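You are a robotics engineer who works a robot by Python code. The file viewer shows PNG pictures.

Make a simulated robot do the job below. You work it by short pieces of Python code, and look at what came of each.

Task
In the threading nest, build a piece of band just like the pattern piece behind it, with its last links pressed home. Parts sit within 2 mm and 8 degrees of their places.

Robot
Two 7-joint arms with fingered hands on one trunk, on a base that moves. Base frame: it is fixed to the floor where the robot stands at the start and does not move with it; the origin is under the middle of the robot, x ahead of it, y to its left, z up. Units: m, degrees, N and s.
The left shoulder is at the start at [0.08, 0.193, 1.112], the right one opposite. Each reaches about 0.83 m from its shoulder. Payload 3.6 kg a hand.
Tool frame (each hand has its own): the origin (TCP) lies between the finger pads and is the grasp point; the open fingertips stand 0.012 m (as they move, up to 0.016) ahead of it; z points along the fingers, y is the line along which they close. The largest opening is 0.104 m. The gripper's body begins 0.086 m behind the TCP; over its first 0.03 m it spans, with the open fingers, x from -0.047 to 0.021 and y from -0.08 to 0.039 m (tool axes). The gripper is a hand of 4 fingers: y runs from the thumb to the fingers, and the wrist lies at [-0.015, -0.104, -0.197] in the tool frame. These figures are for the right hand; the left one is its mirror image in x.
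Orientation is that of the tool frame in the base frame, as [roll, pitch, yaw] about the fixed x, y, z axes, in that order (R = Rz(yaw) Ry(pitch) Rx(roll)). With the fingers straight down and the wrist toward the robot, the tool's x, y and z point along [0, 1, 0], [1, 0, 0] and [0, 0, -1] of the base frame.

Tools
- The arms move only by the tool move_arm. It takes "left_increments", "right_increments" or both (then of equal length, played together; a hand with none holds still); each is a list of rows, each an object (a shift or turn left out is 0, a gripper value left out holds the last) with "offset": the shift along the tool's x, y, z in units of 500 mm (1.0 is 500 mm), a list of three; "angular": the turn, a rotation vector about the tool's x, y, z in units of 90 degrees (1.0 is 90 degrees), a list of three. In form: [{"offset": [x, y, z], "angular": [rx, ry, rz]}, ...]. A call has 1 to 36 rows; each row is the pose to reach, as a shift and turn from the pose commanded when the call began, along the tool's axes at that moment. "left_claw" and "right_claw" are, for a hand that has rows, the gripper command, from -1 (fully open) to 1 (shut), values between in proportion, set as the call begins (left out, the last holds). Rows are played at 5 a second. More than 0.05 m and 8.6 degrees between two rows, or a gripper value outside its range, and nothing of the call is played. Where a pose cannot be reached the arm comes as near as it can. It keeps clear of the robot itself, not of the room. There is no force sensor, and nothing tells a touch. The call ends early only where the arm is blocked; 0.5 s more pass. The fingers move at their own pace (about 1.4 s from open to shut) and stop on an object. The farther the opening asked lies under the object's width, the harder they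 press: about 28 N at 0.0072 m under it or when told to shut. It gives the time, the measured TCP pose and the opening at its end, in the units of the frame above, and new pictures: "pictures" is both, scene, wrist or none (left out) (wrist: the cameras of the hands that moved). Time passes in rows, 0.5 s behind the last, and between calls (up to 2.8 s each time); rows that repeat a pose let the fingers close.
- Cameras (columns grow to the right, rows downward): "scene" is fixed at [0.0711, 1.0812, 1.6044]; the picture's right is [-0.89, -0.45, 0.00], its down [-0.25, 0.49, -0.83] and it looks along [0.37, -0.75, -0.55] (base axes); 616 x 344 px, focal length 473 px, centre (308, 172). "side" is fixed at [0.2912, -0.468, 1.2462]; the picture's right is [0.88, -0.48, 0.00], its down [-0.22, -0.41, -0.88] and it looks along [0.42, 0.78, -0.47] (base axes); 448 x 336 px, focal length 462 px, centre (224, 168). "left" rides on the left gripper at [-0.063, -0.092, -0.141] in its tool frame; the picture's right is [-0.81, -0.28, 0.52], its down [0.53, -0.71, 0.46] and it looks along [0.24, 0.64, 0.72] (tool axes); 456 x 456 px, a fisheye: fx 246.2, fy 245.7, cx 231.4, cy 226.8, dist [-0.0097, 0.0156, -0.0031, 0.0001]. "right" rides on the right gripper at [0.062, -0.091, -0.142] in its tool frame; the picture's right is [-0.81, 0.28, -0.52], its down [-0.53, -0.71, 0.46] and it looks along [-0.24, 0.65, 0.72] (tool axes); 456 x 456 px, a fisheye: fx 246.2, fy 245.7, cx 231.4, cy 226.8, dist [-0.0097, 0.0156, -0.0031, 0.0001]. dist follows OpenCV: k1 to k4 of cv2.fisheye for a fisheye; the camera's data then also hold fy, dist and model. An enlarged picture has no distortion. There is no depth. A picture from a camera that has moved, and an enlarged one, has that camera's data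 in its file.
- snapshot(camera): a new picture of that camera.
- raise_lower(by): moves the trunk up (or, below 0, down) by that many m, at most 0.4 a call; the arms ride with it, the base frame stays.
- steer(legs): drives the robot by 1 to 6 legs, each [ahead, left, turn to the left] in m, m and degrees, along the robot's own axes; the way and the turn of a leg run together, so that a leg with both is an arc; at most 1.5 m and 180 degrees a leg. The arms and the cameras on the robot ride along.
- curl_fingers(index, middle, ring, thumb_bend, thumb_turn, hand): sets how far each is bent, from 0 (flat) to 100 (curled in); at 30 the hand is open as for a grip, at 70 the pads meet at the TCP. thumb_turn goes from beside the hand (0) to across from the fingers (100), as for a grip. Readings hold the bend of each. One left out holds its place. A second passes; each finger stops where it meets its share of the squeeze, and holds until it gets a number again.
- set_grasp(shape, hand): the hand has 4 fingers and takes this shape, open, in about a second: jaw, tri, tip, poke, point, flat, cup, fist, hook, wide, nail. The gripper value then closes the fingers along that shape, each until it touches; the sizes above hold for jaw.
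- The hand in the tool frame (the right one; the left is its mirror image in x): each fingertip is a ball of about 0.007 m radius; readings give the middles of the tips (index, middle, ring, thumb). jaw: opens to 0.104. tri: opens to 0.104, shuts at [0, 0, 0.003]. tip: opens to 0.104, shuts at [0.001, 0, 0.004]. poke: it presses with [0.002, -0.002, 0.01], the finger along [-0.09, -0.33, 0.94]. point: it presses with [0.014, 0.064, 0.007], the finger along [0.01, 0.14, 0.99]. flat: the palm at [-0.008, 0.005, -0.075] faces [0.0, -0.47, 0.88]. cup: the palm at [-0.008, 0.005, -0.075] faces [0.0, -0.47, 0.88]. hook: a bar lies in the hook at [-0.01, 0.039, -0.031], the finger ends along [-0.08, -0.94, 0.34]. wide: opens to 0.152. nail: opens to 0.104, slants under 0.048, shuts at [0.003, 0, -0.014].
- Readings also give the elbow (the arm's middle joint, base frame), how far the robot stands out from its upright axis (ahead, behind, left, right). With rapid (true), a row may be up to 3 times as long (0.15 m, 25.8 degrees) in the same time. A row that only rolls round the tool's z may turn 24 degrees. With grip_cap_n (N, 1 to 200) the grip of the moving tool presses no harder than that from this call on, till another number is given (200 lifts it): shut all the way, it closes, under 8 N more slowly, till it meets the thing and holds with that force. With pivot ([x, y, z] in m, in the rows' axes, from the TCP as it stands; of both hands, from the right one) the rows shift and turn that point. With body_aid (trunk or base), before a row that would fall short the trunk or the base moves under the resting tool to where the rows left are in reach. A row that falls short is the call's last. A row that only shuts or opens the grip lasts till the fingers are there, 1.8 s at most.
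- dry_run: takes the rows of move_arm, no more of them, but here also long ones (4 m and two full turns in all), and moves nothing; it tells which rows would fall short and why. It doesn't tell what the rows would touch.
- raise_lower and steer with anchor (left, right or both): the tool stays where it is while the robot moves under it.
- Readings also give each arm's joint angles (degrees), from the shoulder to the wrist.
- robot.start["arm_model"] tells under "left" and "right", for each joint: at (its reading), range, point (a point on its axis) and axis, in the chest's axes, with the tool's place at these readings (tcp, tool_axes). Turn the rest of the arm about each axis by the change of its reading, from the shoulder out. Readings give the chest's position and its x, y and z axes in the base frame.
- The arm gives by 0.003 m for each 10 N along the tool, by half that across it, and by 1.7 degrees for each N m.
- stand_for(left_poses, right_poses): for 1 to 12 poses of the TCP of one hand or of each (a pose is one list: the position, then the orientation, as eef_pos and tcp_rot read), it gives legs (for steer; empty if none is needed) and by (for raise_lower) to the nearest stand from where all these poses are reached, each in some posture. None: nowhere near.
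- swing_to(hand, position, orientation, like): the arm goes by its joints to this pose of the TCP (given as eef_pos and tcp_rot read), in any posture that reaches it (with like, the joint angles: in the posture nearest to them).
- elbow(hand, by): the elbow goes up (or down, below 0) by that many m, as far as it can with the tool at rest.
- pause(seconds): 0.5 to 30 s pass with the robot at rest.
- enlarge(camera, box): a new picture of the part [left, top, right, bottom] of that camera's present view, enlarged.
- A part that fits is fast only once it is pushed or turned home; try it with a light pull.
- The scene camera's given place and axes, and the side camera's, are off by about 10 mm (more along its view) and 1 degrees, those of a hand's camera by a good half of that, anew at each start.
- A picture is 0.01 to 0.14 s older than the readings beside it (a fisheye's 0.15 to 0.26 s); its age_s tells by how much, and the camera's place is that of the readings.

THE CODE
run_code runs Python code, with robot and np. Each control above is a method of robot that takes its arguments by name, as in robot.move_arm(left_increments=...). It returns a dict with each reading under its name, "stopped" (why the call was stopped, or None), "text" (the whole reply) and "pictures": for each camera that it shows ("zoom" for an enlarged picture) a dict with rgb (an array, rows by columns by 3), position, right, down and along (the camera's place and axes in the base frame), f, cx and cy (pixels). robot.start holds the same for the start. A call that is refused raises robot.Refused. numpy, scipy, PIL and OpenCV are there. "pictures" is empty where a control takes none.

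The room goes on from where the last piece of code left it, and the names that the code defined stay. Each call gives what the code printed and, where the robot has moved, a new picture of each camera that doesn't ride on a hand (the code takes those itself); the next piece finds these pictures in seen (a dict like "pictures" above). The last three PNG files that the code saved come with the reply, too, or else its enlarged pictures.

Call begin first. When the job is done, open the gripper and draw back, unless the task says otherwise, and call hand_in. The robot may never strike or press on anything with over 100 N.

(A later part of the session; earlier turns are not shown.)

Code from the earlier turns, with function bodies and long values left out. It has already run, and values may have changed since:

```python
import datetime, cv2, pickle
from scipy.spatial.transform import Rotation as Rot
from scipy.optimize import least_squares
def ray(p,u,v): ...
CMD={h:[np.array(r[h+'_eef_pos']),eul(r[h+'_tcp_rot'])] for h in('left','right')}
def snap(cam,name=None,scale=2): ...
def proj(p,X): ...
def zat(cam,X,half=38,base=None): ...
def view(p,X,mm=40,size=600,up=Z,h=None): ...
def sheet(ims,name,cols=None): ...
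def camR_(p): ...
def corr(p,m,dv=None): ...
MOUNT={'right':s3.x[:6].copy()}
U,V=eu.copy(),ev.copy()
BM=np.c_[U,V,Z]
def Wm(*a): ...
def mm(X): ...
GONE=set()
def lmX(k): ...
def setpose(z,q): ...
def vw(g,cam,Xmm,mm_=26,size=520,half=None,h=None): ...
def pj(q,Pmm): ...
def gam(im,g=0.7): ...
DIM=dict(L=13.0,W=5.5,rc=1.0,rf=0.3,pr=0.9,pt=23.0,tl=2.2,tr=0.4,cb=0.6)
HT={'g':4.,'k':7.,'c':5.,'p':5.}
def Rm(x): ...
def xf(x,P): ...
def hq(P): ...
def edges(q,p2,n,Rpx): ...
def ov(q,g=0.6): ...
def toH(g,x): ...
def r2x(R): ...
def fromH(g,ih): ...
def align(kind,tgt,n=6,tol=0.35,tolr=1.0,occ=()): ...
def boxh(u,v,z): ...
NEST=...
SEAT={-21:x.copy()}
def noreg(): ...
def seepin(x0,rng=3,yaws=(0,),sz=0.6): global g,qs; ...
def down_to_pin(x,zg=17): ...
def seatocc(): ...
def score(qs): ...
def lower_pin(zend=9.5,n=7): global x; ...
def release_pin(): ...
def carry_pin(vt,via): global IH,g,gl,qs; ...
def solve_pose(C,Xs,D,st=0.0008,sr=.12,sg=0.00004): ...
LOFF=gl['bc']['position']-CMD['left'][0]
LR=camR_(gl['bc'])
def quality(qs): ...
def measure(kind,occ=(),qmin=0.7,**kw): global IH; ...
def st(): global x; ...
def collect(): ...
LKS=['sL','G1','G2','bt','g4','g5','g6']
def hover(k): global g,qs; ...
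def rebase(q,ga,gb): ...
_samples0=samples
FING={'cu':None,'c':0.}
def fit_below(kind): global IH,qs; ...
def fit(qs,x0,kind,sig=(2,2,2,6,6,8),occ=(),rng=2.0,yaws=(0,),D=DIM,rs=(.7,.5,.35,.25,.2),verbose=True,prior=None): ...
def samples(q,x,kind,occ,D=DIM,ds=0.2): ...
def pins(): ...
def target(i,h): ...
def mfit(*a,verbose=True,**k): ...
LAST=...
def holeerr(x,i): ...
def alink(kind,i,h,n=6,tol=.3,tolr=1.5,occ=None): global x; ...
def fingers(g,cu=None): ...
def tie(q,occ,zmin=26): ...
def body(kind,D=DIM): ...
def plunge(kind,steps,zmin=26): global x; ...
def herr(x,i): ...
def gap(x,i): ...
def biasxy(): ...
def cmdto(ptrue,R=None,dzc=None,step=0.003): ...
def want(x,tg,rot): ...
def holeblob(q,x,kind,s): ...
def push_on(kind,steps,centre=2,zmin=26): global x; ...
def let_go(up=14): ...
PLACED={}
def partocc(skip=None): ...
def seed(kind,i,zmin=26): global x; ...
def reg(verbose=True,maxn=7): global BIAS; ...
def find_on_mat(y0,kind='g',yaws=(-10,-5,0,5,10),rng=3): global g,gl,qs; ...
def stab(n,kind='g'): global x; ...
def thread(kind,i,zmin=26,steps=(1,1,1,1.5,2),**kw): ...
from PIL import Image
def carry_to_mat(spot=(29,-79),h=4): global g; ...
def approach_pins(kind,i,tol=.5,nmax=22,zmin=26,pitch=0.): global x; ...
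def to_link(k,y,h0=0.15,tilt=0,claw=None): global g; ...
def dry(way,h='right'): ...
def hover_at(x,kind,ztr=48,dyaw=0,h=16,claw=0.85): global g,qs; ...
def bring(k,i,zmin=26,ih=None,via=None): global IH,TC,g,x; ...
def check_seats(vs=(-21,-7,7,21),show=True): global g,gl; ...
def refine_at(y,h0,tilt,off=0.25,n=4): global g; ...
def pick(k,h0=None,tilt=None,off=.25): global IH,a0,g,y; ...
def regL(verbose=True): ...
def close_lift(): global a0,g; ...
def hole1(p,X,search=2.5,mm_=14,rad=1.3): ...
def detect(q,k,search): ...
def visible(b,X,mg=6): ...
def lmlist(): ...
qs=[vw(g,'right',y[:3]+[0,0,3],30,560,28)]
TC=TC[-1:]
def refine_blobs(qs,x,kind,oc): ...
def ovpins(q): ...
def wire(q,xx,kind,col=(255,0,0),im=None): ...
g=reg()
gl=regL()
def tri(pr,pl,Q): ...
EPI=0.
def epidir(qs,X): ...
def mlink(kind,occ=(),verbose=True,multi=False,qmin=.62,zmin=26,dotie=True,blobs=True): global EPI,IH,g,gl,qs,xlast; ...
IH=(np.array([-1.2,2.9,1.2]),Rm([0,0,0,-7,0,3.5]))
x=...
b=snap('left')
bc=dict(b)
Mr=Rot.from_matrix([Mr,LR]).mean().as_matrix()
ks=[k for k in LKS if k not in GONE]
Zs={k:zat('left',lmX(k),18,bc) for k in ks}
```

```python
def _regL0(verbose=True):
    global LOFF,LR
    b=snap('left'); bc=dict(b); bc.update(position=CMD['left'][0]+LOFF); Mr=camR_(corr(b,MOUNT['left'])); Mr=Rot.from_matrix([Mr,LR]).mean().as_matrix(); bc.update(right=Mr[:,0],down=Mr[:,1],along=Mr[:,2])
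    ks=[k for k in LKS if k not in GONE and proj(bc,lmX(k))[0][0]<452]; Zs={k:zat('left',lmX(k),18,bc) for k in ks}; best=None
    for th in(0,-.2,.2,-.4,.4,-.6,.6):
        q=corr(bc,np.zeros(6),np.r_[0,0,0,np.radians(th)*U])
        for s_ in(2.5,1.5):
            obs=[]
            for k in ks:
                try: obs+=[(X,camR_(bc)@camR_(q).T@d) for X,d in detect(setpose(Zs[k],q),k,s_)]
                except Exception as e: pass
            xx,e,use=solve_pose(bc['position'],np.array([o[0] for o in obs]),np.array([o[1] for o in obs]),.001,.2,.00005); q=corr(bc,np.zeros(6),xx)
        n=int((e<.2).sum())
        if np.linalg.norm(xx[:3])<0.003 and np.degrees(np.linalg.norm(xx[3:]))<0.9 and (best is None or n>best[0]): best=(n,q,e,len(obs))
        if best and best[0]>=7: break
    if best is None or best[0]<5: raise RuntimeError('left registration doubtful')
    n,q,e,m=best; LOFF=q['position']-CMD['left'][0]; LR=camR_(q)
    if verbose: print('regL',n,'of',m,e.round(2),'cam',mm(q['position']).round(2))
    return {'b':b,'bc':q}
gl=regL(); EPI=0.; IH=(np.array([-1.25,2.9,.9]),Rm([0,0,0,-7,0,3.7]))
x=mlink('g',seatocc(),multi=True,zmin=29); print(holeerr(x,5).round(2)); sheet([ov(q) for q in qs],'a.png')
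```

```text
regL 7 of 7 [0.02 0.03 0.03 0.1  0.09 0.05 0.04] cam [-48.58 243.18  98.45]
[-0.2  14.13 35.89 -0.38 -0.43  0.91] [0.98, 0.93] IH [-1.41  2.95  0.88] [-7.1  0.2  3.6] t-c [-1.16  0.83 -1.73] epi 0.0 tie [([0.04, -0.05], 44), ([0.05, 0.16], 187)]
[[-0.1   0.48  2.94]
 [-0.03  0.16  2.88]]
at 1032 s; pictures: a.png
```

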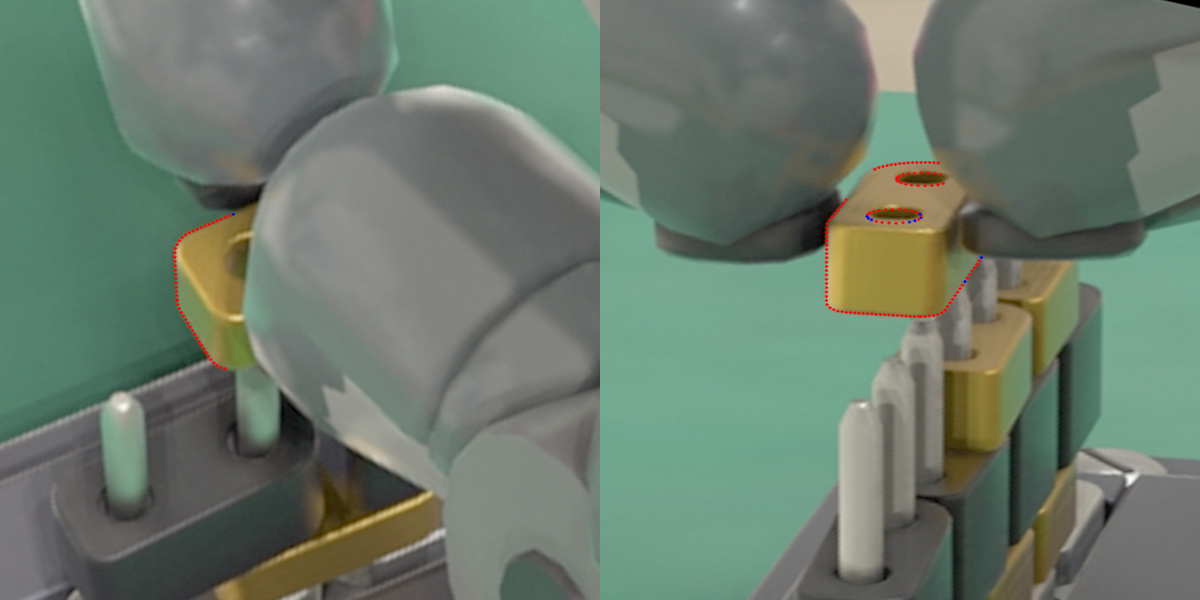

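```python
_mlink1=mlink
def mlink(kind,occ=(),**kw):
    global EPI,IH
    for tr in range(3):
        ih=IH; n=len(TC); EPI=0.
        try:
            xx=_mlink1(kind,occ,**kw)
            if abs(EPI)<.25 or tr==2: return xx
        except RuntimeError as e:
            if tr==2: raise
        IH=ih; del TC[n:]; print('(settling)'); robot.pause(seconds=0.6)
TC=TC[-1:]+TC[:4]
ok=thread('g',5,tol=.48,nmax=20,steps=(1,1,1,1.5,1.5),zmin=29); print(ok)
```

```text
[-0.11 14.06 35.97 -0.51 -0.33  1.01] q 0.89 IH [-1.4  2.9  0.9] [-7.  0.  4.] t-c [-1.13  0.88 -1.46] err 0.40 gap 2.96 [  3.8   6.4 -14.3   2.  -10.5 -15.4]
[-0.14 13.99 34.93 -0.58  0.05  0.98] q 0.92 IH [-1.4  2.9  1. ] [-7.  1.  4.] t-c [-1.16  0.57 -1.52] err 0.34 gap 1.91 [  3.8   6.4 -14.3   2.  -10.5 -15.4]
[-0.18 14.07 33.87 -0.59  0.    1.08] q 0.93 IH [-1.5  3.   1. ] [-7.  1.  4.] t-c [-1.17  0.7  -1.64] err 0.42 gap 0.85 [  3.8   6.4 -14.3   2.  -10.5 -15.4]
[-0.16 14.01 32.92 -0.71  0.08  0.82] q 0.92 IH [-1.4  2.9  0.8] [-7.  1.  3.] t-c [-1.21  0.61 -1.62] err 0.36 gap -0.11 [  3.8   6.4 -14.3   2.  -10.5 -15.4]
READY err 0.36 gap -0.11
[-0.12 13.96 31.97 -0.72  0.2   0.81] [0.98, 0.84] IH [-1.46  2.78  0.46] [-7.5  0.8  3.4] t-c [-1.06  0.67 -1.17] epi 0.3 tie [([0.02, -0.03], 44), ([-0.04, -0.17], 73)]
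(settling)
[-0.18 14.11 31.83 -0.53 -0.41  1.22] [0.98, 0.88] IH [-1.4   2.94  0.91] [-7.2  0.2  3.9] t-c [-1.17  0.71 -1.78] epi 0.0 tie [([0.02, -0.05], 45), ([0.06, 0.25], 69)]
[-0.08 14.   31.39 -1.07 -0.32  1.11] [0.96, 0.91] IH [-1.38  2.88  0.74] [-7.8  0.3  3.8] t-c [-1.08  0.56 -1.05] epi 0.0 tie [([0.04, -0.03], 46), ([0.06, 0.22], 68)]
[-0.11 14.05 29.91 -0.52 -0.38  1.28] [1.0, 0.9] IH [-1.36  2.96  0.87] [-7.2  0.2  4. ] t-c [-1.13  0.54 -1.66] epi 0.0 tie [([0.05, -0.07], 57), ([0.01, 0.23], 61)]
[-0.07 14.02 28.69 -0.56 -0.4   0.99] [0.96, 0.89] IH [-1.35  2.91  0.79] [-7.3  0.2  3.7] t-c [-1.11  0.55 -1.3 ] epi 0.0 tie [([0.03, -0.05], 66), ([0.0, 0.19], 61)]
[-0.04 14.03 27.12 -0.86 -0.13  1.7 ] [1.0, 0.91] IH [-1.34  2.93  0.98] [-7.6  0.4  4.4] t-c [-1.08  0.56 -1.55] epi 0.0 tie [([0.02, -0.01], 80), ([0.05, 0.34], 107)]
True
at 1039 s; pictures: scene, side, a.png
```

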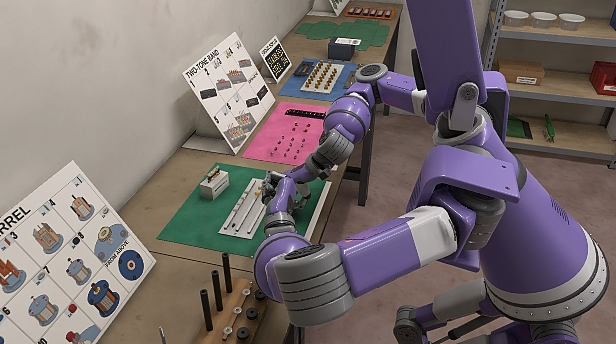

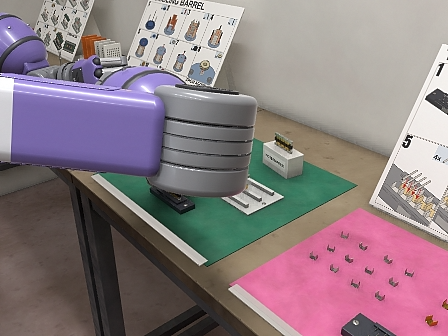

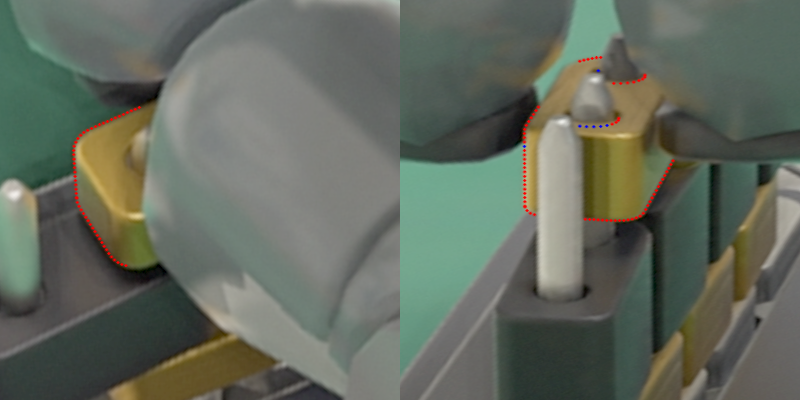

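```python
let_go(); PLACED['g6']=np.array([-.1,14.,24.6,0,0,0]); robot.pause(seconds=.6); check_seats()
z=robot.enlarge(camera='scene',box=[175,25,285,160])['pictures']['zoom']['rgb']; Image.fromarray(cv2.resize(z,None,fx=1.5,fy=1.5,interpolation=cv2.INTER_CUBIC)).save('a.png')
bl_=gl['bc']; z2=robot.enlarge(camera='left',box=[315,170,415,295])['pictures']['zoom']['rgb']; Image.fromarray(cv2.resize(np.rot90(z2,-1),None,fx=2,fy=2,interpolation=cv2.INTER_CUBIC)).save('c.png')
```

```text
w 0.0059 [0.0044, 0.0105, -0.0135] [0.0016, -0.011, -0.0151] [74.0, 93.0, 96.0, 50.0, 100.0]
w 0.0074 [0.0025, 0.0111, -0.0133] [0.0016, -0.011, -0.0151] [74.0, 93.0, 95.0, 50.0, 100.0]
fit [ -0.08 -21.35   8.01  -0.21   0.18  -1.04] sd [0.2  0.17 0.13 0.42 0.51 0.66] ['79/82', '49/66']
fit [ 0.11 -7.5   7.83  0.    0.21  0.08] sd [0.23 0.16 0.12 0.38 0.56 0.79] ['53/53', '49/52']
fit [-0.02  6.81  8.22 -0.07 -0.   -0.03] sd [0.2  0.17 0.13 0.41 0.49 0.83] ['43/52', '40/57']
fit [-0.13 20.97  8.28  0.13  0.02  0.09] sd [0.09 0.11 0.08 0.31 0.24 0.59] ['73/77', '115/137']
spacing [7.   6.76 7.   7.34 7.   7.07 7.  ] u [-0.06  0.06  0.21  0.2  -0.02 -0.02 -0.12 -0.13] z [32.71 32.69 32.52 32.52 32.92 32.91 32.96 32.97]
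at 1044 s; pictures: scene, side, b.png, a.png, c.png
```

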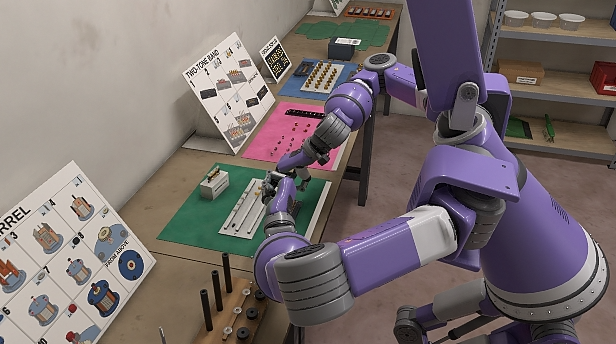

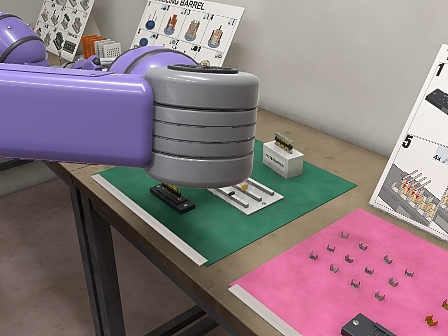

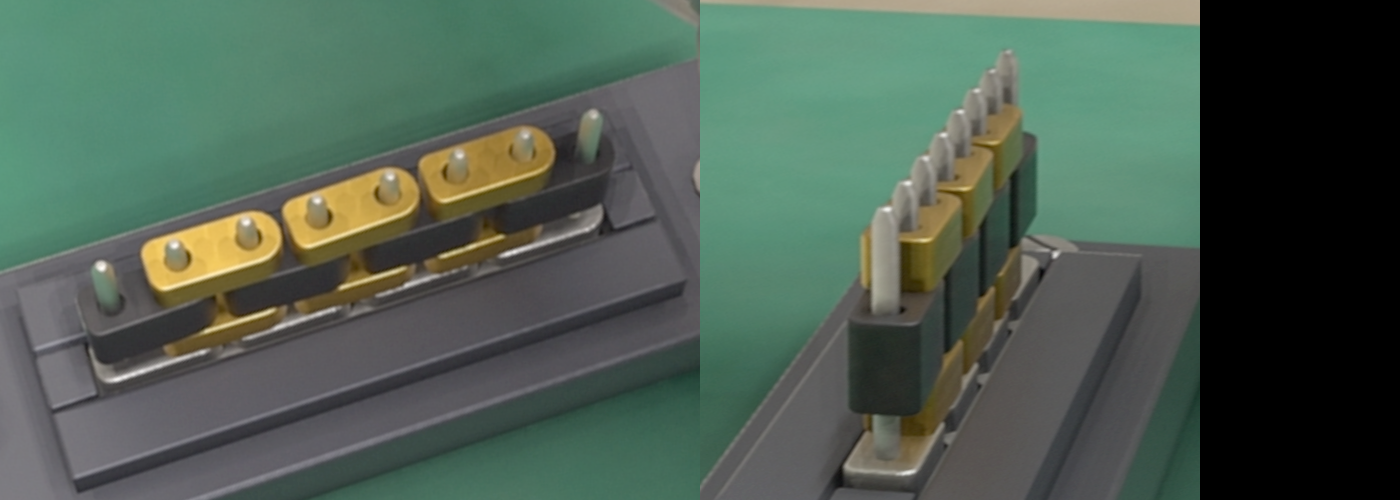

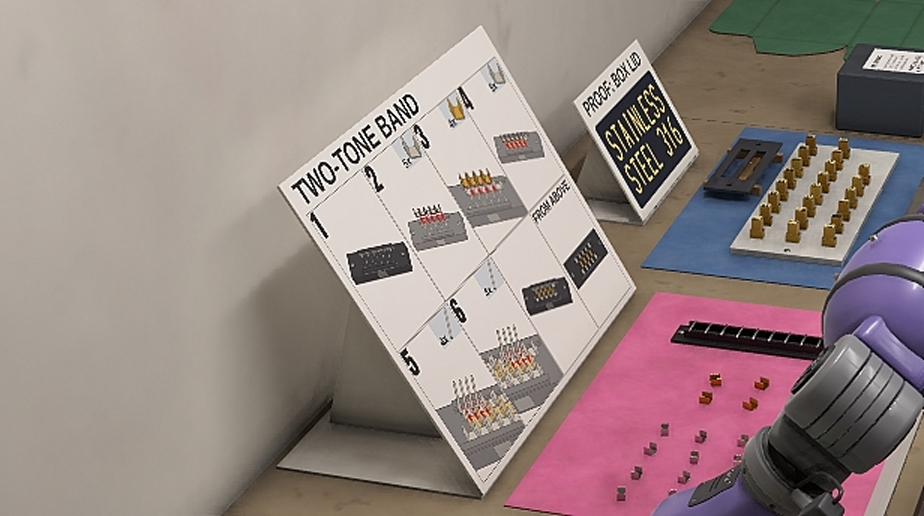

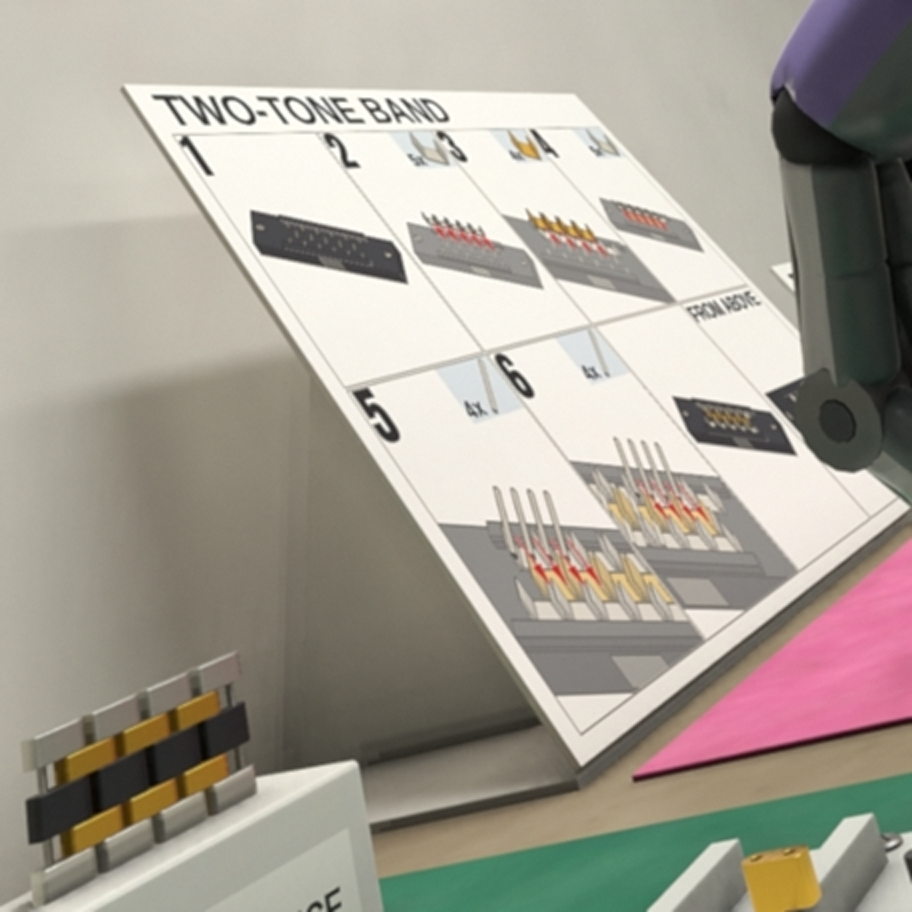

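```python
def fit_parts(keys,show=True):
    global g,gl
    g=reg(False); gl=regL(False); ims=[]
    for k in keys:
        x0=PLACED[k].copy(); c=x0[:3]+[0,0,2]; qq=[vw(g,'right',c,26,520,24),vw(gl,'left',c,26,520,15)]
        occ=NEST+fingers(g)+partocc(k)+([] if k[0]=='c' else [hq(xf(xs,b)[xf(xs,b)[:,2]>-99]*[1,1,0]+np.maximum(xf(xs,b)[:,2:],x0[2]+HT[k[0]])*[0,0,1]) for xs in SEAT.values() for b in body('p')[1:]])
        PLACED[k]=fit(qq,x0,k[0],sig=(1,1,1,2,2,3),occ=occ,rng=0,rs=(.7,.5,.35,.25,.2),verbose=False); print(k,PLACED[k].round(2),[(int(q['fit'][1].sum()),len(q['fit'][1])) for q in qq])
        ims.append(np.vstack([ov(q)[110:410,110:410] for q in qq]))
    if show: sheet(ims,'a.png')
fit_parts(['g4','g5','g6','k4','k1'])
```

```text
g4 [  0.18 -14.18  24.99  -0.06   0.34  -0.46] [(189, 209), (52, 59)]
g5 [-0.03 -0.2  25.02 -0.07  0.58  1.35] [(192, 211), (60, 65)]
g6 [ 0.02 13.75 25.05 -1.3   0.43 -1.33] [(202, 212), (90, 113)]
k4 [-0.23 20.77 17.99 -2.5  -0.83  2.29] [(122, 153), (127, 142)]
k1 [  0.05 -21.19  17.7    0.13  -0.09   0.17] [(134, 138), (59, 59)]
at 1044 s; pictures: a.png
```

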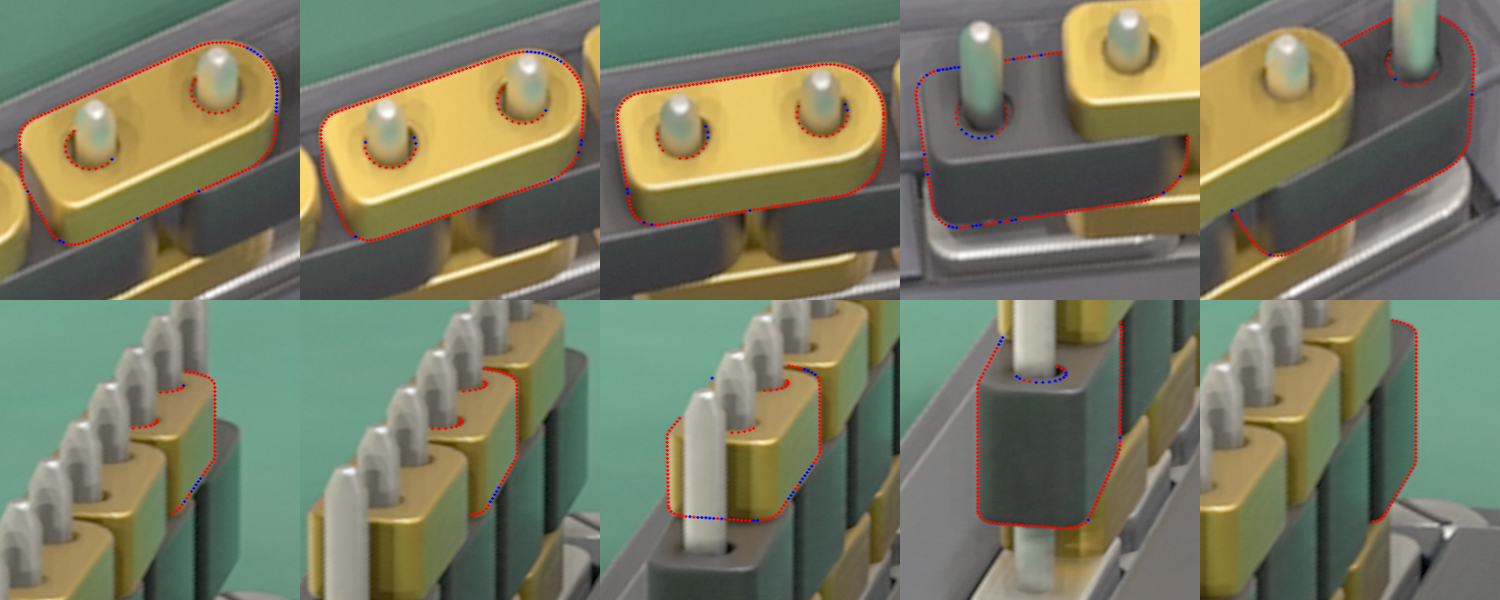

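```python
def pinocc(z0): 
    out=[]
    for xs in SEAT.values():
        for b in body('p')[1:]:
            P=xf(xs,b).copy(); P[:,2]=np.maximum(P[:,2],z0); out.append(hq(P))
    return out
def survey(vs=(-21,-7,7,21),keys=None,name='b.png'):
    global g,gl
    robot.pause(seconds=.5); keys=keys or [k for k,p in PLACED.items() if p[2]>24]+['k4']; fit_parts(keys,False)
    for v in vs:
        x0=SEAT[v].copy(); x0[2:5]=[8.25,0,0]; c=x0[:3]+[0,0,20]; qq=[vw(g,'right',c,26,650,24),vw(gl,'left',c,26,650,15)]
        occ=NEST+fingers(g)+partocc()+[hq(xf(SEAT[w],b)) for w in SEAT if w!=v for b in body('p')]
        SEAT[v]=fit(qq,x0,'p',sig=(1,1,.015,.3,.4,3),occ=occ,rng=0,rs=(.5,.35,.25,.2),prior=np.r_[x0[:2],8.25,0,0,0],verbose=False)
    print('v',pins()[:,1].round(2),'u',pins()[:,0].round(2),'z',pins()[:,2].round(2))
    Q=[vw(g,'right',(0,0,26),64,1000,52,h=560),vw(gl,'left',(0,0,26),30,560,20)]; sheet([ovpins(q) for q in Q],name)
def tie(q,occ,zmin=29):
    HP={v:[hq(xf(x,b)) for b in body('p')[1:]] for v,x in SEAT.items()}; tot=np.zeros(2); items=[]
    for v,xs in SEAT.items():
        try: Pl,n,bi,idx,sc=_samples0(q,xs,'p',occ+[h for w in HP if w!=v for h in HP[w]],DIM,.15)
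        except Exception: continue
        m=Pl[:,2]+xs[2]>25.5
        if m.sum()>=3: items.append((xf(xs,Pl[m]),n[m]))
    held=occ[:2]+occ[-1:]
    for k,xs in PLACED.items():
        if xs[2]<24 and k!='k4': continue
        try: Pl,n,bi,idx,sc=samples(q,xs,k[0],held+partocc(k)+([] if k[0]=='c' else pinocc(xs[2]+HT[k[0]])),DIM)
        except Exception: continue
        if len(Pl)>=3: items.append((xf(xs,Pl),n))
    if not items: return tot,0
    P=np.vstack([i[0] for i in items]); A=np.vstack([i[1] for i in items]); p2=pj(q,P); m=(p2>15).all(1)&(p2<q['rgb'].shape[0]-15).all(1); P=P[m]; A=A[m]
    if m.sum()<5: return tot,0
    for R in(.45,.3,.2):
        off,w=edges(q,pj(q,P),A,max(3,int(R*sc)))
        s=least_squares(lambda d:np.r_[(A@d-off)*w/2,(d+tot)/1.5],np.zeros(2),loss='cauchy').x; q['cx']+=s[0];q['cy']+=s[1]; tot+=s
    return tot/sc,len(P)
survey()
FING['cu']=None; y=hover('c1'); print(y.round(2),quality(qs)); sheet([ov(qs[0]),gam(vw(g,'right',(140,30,14),90,700,60,h=560)['rgb'])],'a.png')
```

```text
g4 [  0.18 -14.15  24.96  -0.14   0.66  -0.34] [(181, 205), (51, 60)]
g5 [-0.02 -0.18 25.02 -0.13  0.77  1.85] [(203, 212), (65, 66)]
g6 [ 0.03 13.76 25.04 -1.03  0.63 -1.39] [(203, 210), (78, 84)]
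k4 [-0.16 20.67 17.9  -1.93 -0.86  2.29] [(114, 150), (132, 142)]
v [-24.54 -17.54 -10.82  -3.82   3.49  10.49  17.5   24.5 ] u [-0.15 -0.03  0.03  0.01 -0.04 -0.05 -0.11 -0.13] z [32.95 32.92 32.94 32.93 32.94 32.93 32.93 32.94]
reg 8 of 8 rms 0.036 true-cmd [-0.4   0.49 -2.52]
fit [147.04  42.05  10.27  -0.    -0.    90.38] sd [0.05 0.11 0.05 0.1  0.1  1.64] ['86/87']
[147.04  42.05  10.27  -0.    -0.    90.38] 0.9885057471264368
at 1050 s; pictures: scene, side, b.png, a.png
```

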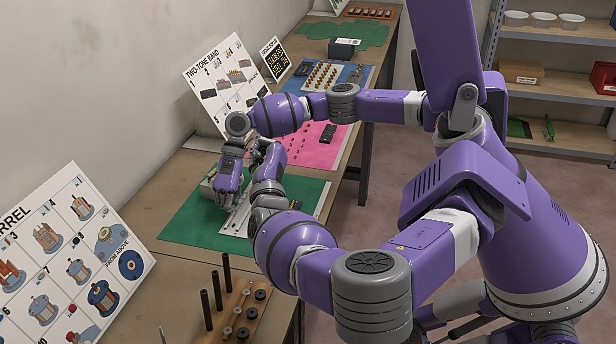

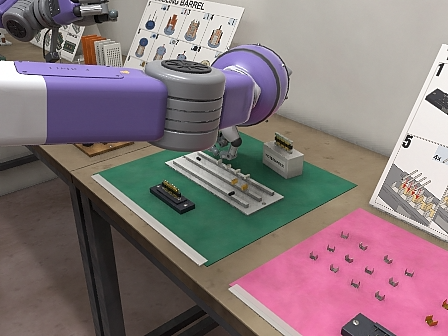

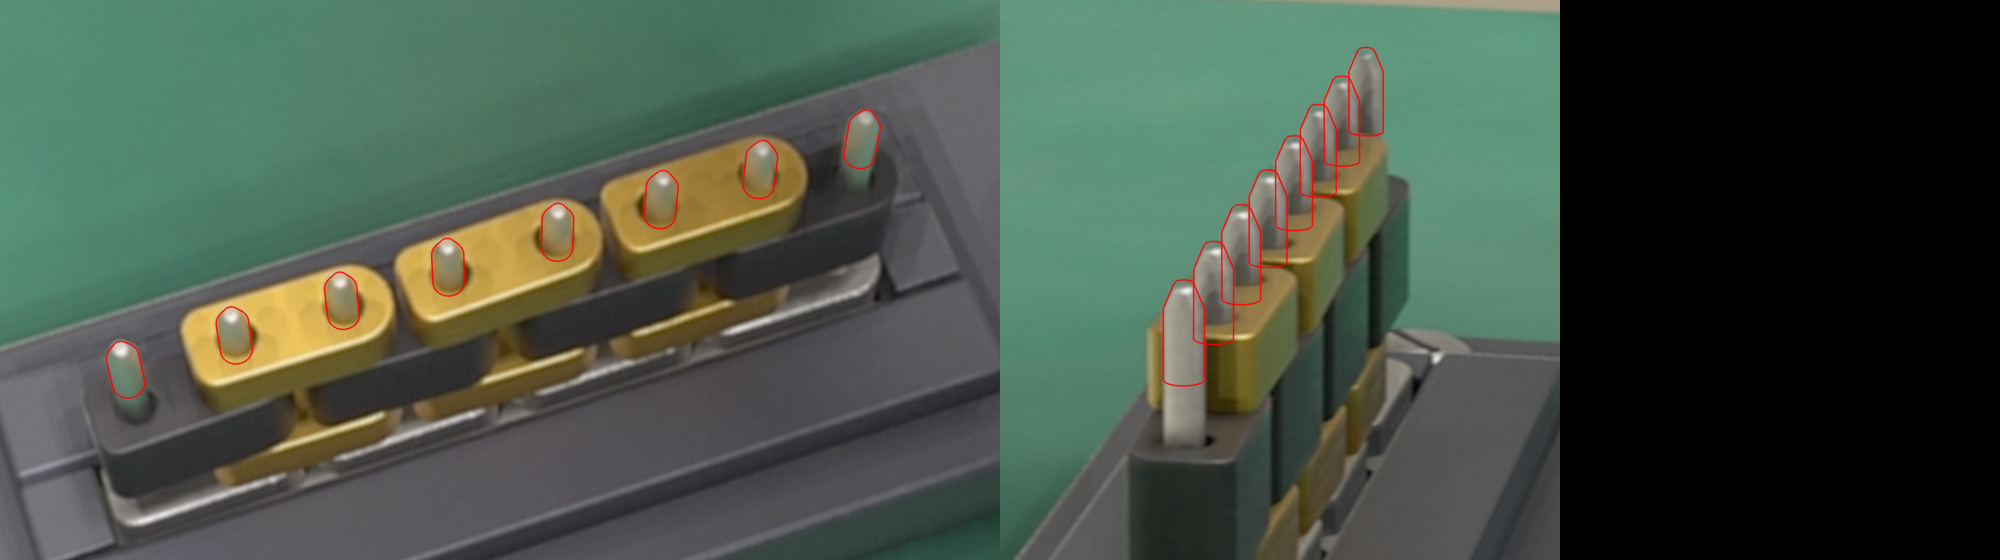

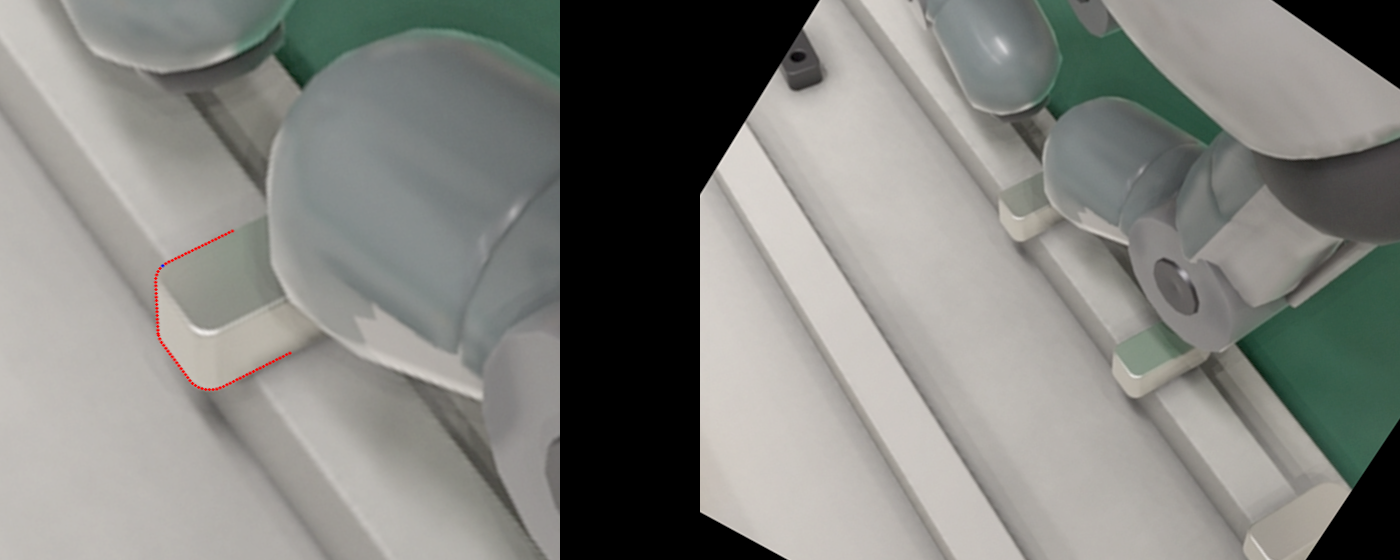

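```python
s=robot.enlarge(camera='side',box=[200,110,320,200])['pictures']['zoom']; Image.fromarray(cv2.resize(s['rgb'],None,fx=2,fy=2,interpolation=cv2.INTER_CUBIC)).save('a.png')
sd=seen['side']
def onz(cam,u,v,z):
    C,d=ray(cam,u,v); t=(Wm(0,0,z)[2]-C[2])/d[2]; return mm(C+t*d).round(1)
print('tray corners',onz(sd,283,196,2.4),onz(sd,248,213,2.4)); print('box',onz(sd,286.5,181,-1.6),onz(sd,263,166,-1.6),onz(sd,303,173,-1.6))
T=np.array(LAST['right_fingertips']); print([mm(g['p']+g['R']@t).round(0) for t in T])
```

```text
tray corners [ 161.2 -119.4    2.4] [  74.  -119.5    2.4]
box [212.3 -80.5  -1.6] [221.   -5.7  -1.6] [261.8 -79.4  -1.6]
[array([148.,  52.,  34.]), array([159.,  38.,  68.]), array([176.,  34.,  77.]), array([149.,  30.,  36.])]
at 1050 s; pictures: a.png
```

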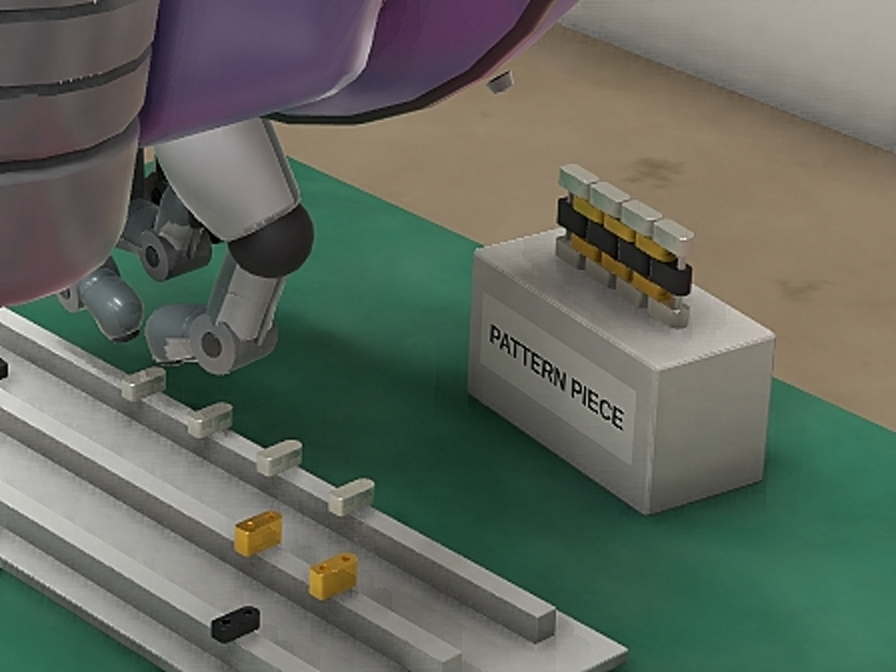

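```python
pick('c1',h0=.7,tilt=-1.5,off=.3)
```

```text
reg 8 of 8 rms 0.031 true-cmd [-0.43  0.71 -2.26]
fit [147.01  42.    10.27  -0.    -0.    90.43] sd [0.05 0.11 0.05 0.1  0.1  1.73] ['82/85']
quality 0.9647058823529412
 servo err [-0.53 -0.32 -0.42]
 servo err [-0.    0.42  0.09]
reg 8 of 8 rms 0.055 true-cmd [-0.12  0.61 -1.85]
 at link [ 0.06  0.49 -0.37]
w 0.002 [0.0034, 0.0081, -0.0132] [0.0021, -0.0087, -0.0149] [75.0, 94.0, 96.0, 50.0, 100.0]
at 1060 s; pictures: scene, side, a.png
```

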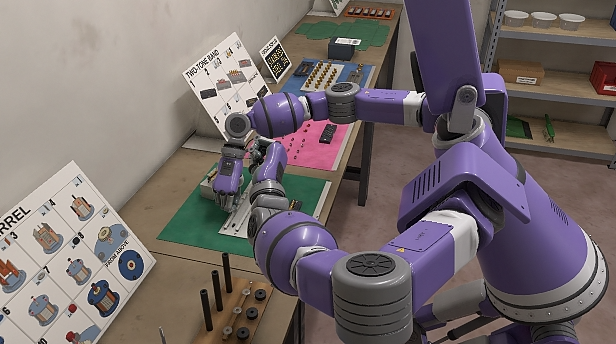

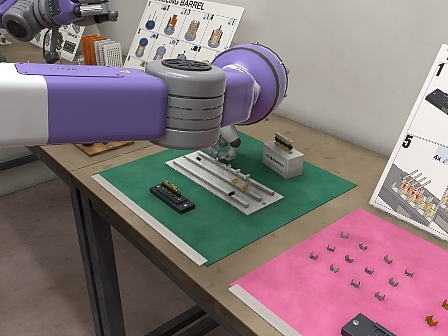

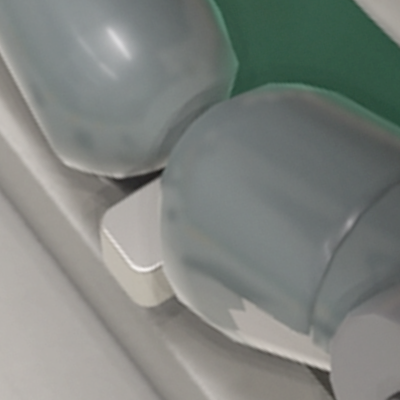

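```python
bring('c1',0,zmin=29,ih=(np.array([-1.3,3.1,.2]),Rm([0,0,0,-7,1,3.5]))); sheet([ov(q) for q in qs],'a.png')
```

```text
[  1.15 -20.95  41.32  -7.9   -4.11  -2.44] [1.0, 0.94] IH [-0.32  2.99 -0.43] [-14.3  -3.7   2.4] t-c [-0.95  0.2  -1.99] epi 0.0 tie [([0.01, -0.07], 236), ([-0.01, 0.08], 181)]
at 1075 s; pictures: scene, side, a.png
```

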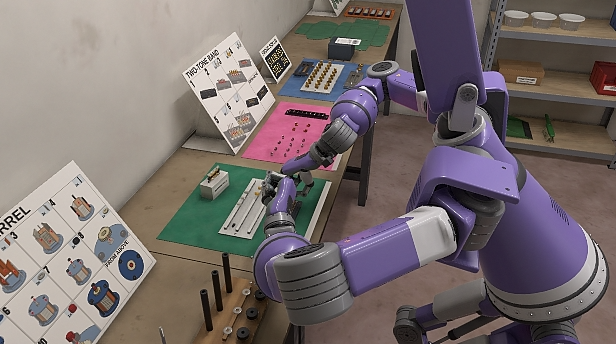

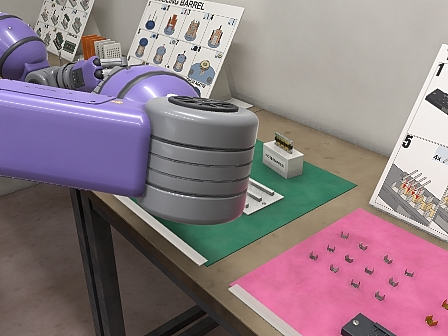

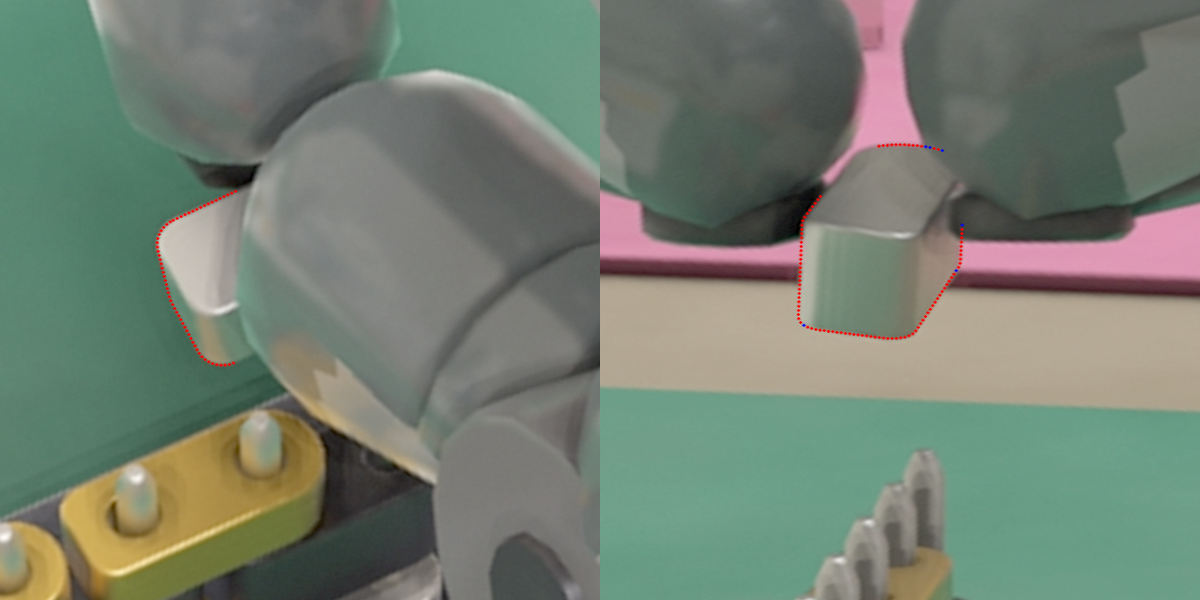

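```python
seed('c',0,zmin=29); ok=thread('c',0,tol=.36,nmax=22,steps=(1,1),zmin=29); print(ok)
```

```text
[  0.39 -22.4   40.47  -1.23  -0.46  -1.29] [1.0, 0.97] IH [-0.5   2.89 -0.5 ] [-15.5  -4.2   2.2] t-c [-0.62 -0.76 -1.9 ] epi 0.15 tie [([0.01, -0.05], 245), ([-0.05, 0.12], 213)]
[  0.2  -21.08  39.37  -0.04  -0.6   -0.39] [1.0, 0.99] IH [-0.15  2.88 -0.56] [-15.6  -4.7   2.6] t-c [-0.49 -0.63 -1.65] epi 0.0 tie [([0.02, -0.03], 203), ([-0.06, 0.1], 261)]
[  0.16 -21.03  37.93  -0.2    0.63  -1.1 ] [1.0, 0.96] IH [-0.19  2.81 -0.97] [-15.8  -4.3   2.5] t-c [-0.37 -0.44 -1.36] epi 0.15 tie [([0.12, -0.06], 202), ([-0.06, 0.11], 300)]
[  0.21 -21.13  37.83  -0.21   0.45  -1.26] q 0.98 IH [-0.4  2.9 -0.3] [-16.  -4.   2.] t-c [-0.46 -0.37 -1.17] err 0.32 gap 4.89 [  3.9   7.5 -13.2   2.1  -8.7 -14.9]
[  0.27 -21.28  35.89  -1.43   0.33  -1.33] q 0.90 IH [-0.2  2.8 -0.7] [-17.  -5.   2.] t-c [-0.7 -0.5 -1.7] err 0.45 gap 2.88 [  3.9   7.5 -13.2   2.1  -8.7 -14.9]
[  0.03 -21.06  35.83   0.08   0.47  -0.59] q 0.96 IH [-0.2  2.9 -0.6] [-16.  -5.   3.] t-c [-0.43 -0.44 -1.45] err 0.14 gap 2.87 [  3.9   7.5 -13.2   2.1  -8.7 -14.9]
[ -0.08 -20.89  35.01  -1.62   0.22  -2.33] q 0.85 IH [-0.3  2.9 -0.5] [-18.  -5.   1.] t-c [-0.68 -0.17 -1.32] err 0.18 gap 1.99 [  3.9   7.5 -13.2   2.1  -8.7 -14.9]
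[  0.12 -20.89  33.81  -0.14   0.34  -0.71] q 0.99 IH [-0.2  2.8 -0.7] [-16.  -5.   3.] t-c [-0.5  -0.32 -1.36] err 0.27 gap 0.87 [  3.9   7.5 -13.2   2.1  -8.7 -14.9]
[  0.07 -20.88  32.82  -0.14   0.51  -0.75] q 0.98 IH [-0.2  2.8 -0.7] [-16.  -5.   2.] t-c [-0.71 -0.35 -1.48] err 0.24 gap -0.12 [  3.9   7.5 -13.2   2.1  -8.7 -14.9]
READY err 0.24 gap -0.12
[  0.1  -20.85  31.75  -0.06   0.26  -0.49] [1.0, 0.97] IH [-0.15  2.84 -0.65] [-16.   -4.8   2.7] t-c [-0.53 -0.42 -1.63] epi 0.0 tie [([0.03, -0.04], 183), ([0.04, 0.07], 447)]
[  0.05 -20.85  30.69  -0.21   0.28  -0.6 ] [0.98, 0.99] IH [-0.12  2.81 -0.75] [-16.1  -4.8   2.6] t-c [-0.62 -0.39 -1.58] epi 0.0 tie [([0.04, -0.07], 182), ([0.03, 0.1], 452)]
True
at 1083 s; pictures: scene, side, a.png
```

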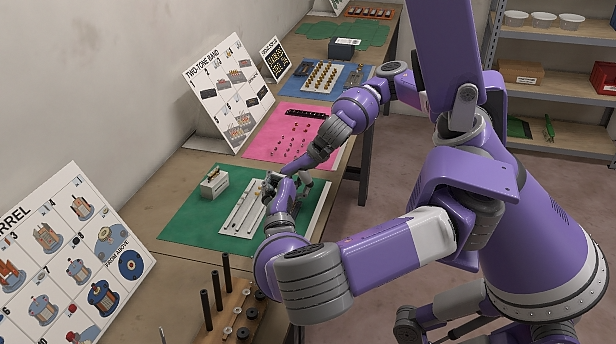

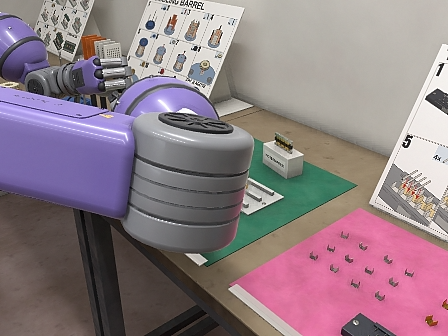

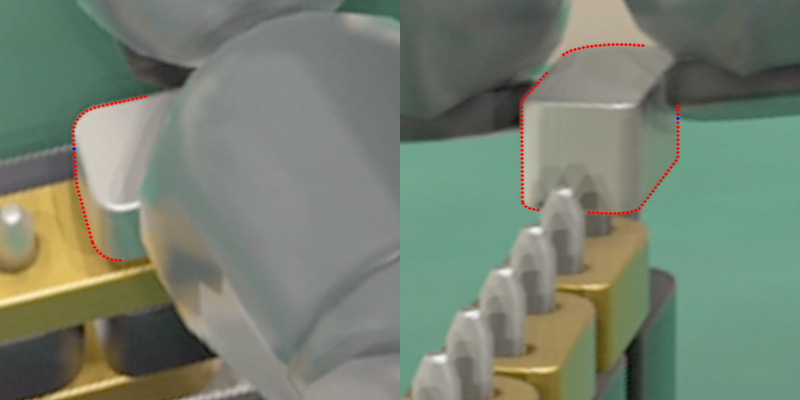

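```python
ok=push_on('c',(1,1),centre=2,zmin=29); print(ok); sheet([ov(q)[100:500,100:500] for q in qs],'a.png')
```

```text
[  0.02 -20.89  29.6   -0.43   0.64  -0.47] [0.98, 0.97] IH [-0.11  2.82 -0.65] [-16.5  -4.5   2.7] t-c [-0.6  -0.38 -1.77] epi 0.0 tie [([0.09, -0.04], 178), ([0.05, 0.1], 461)]
[  0.04 -20.84  29.11   3.31   1.47  -0.58] [0.96, 0.93] IH [-0.11  2.96 -0.31] [-12.7  -3.4   2.6] t-c [-0.58 -0.35 -1.62] epi 0.0 tie [([-0.02, -0.01], 177), ([0.07, 0.11], 475)]
True
at 1084 s; pictures: scene, side, a.png
```

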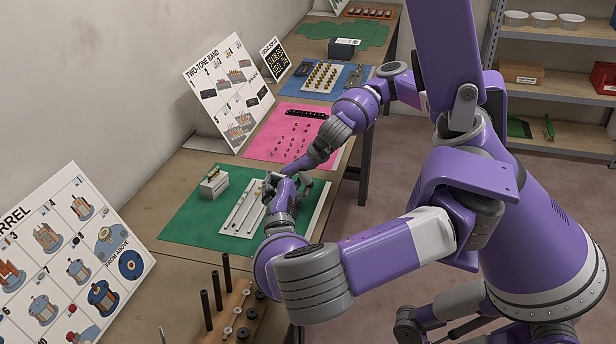

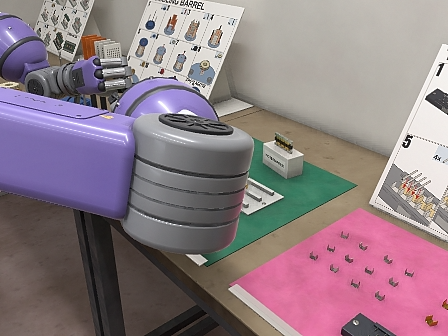

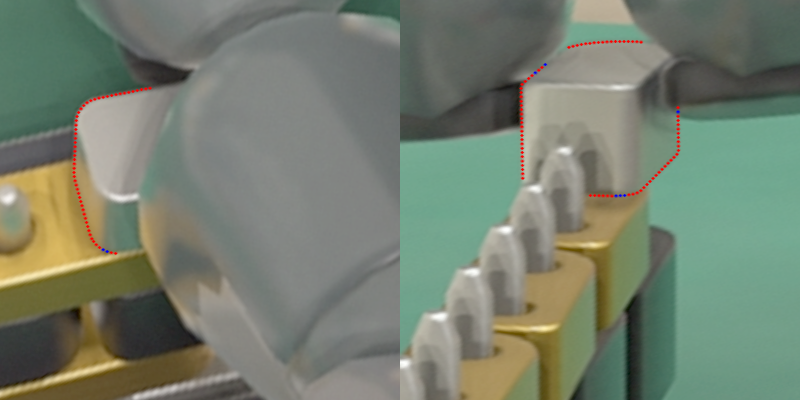

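```python
let_go(); PLACED['c1']=np.array([0,-20.9,29.1,0,0,-.5]); survey(); fit_parts(['c1'])
```

```text
w 0.0055 [0.004, 0.0105, -0.013] [0.0031, -0.011, -0.0146] [74.0, 94.0, 96.0, 50.0, 100.0]
w 0.0071 [0.0029, 0.0107, -0.0133] [0.0035, -0.0128, -0.0152] [74.0, 93.0, 95.0, 50.0, 100.0]
g4 [  0.21 -14.04  24.57   0.61   0.98  -0.18] [(136, 139), (39, 43)]
g5 [-0.03 -0.17 24.93  0.08  0.83  2.21] [(190, 208), (60, 64)]
g6 [ 0.03 13.73 25.05 -1.22  0.4  -1.25] [(198, 208), (95, 106)]
c1 [ -0.02 -20.91  28.76   0.09   1.56  -0.51] [(182, 187), (117, 133)]
k4 [-0.17 20.64 17.87 -2.12 -1.18  2.44] [(106, 151), (132, 142)]
v [-24.48 -17.48 -10.75  -3.75   3.45  10.45  17.46  24.46] u [-0.27 -0.25  0.05  0.06  0.01 -0.03 -0.11 -0.13] z [32.94 32.94 32.94 32.93 32.94 32.93 32.93 32.95]
c1 [ -0.09 -20.77  28.81   0.13   1.65  -0.43] [(185, 187), (119, 133)]
at 1089 s; pictures: scene, side, b.png, a.png
```

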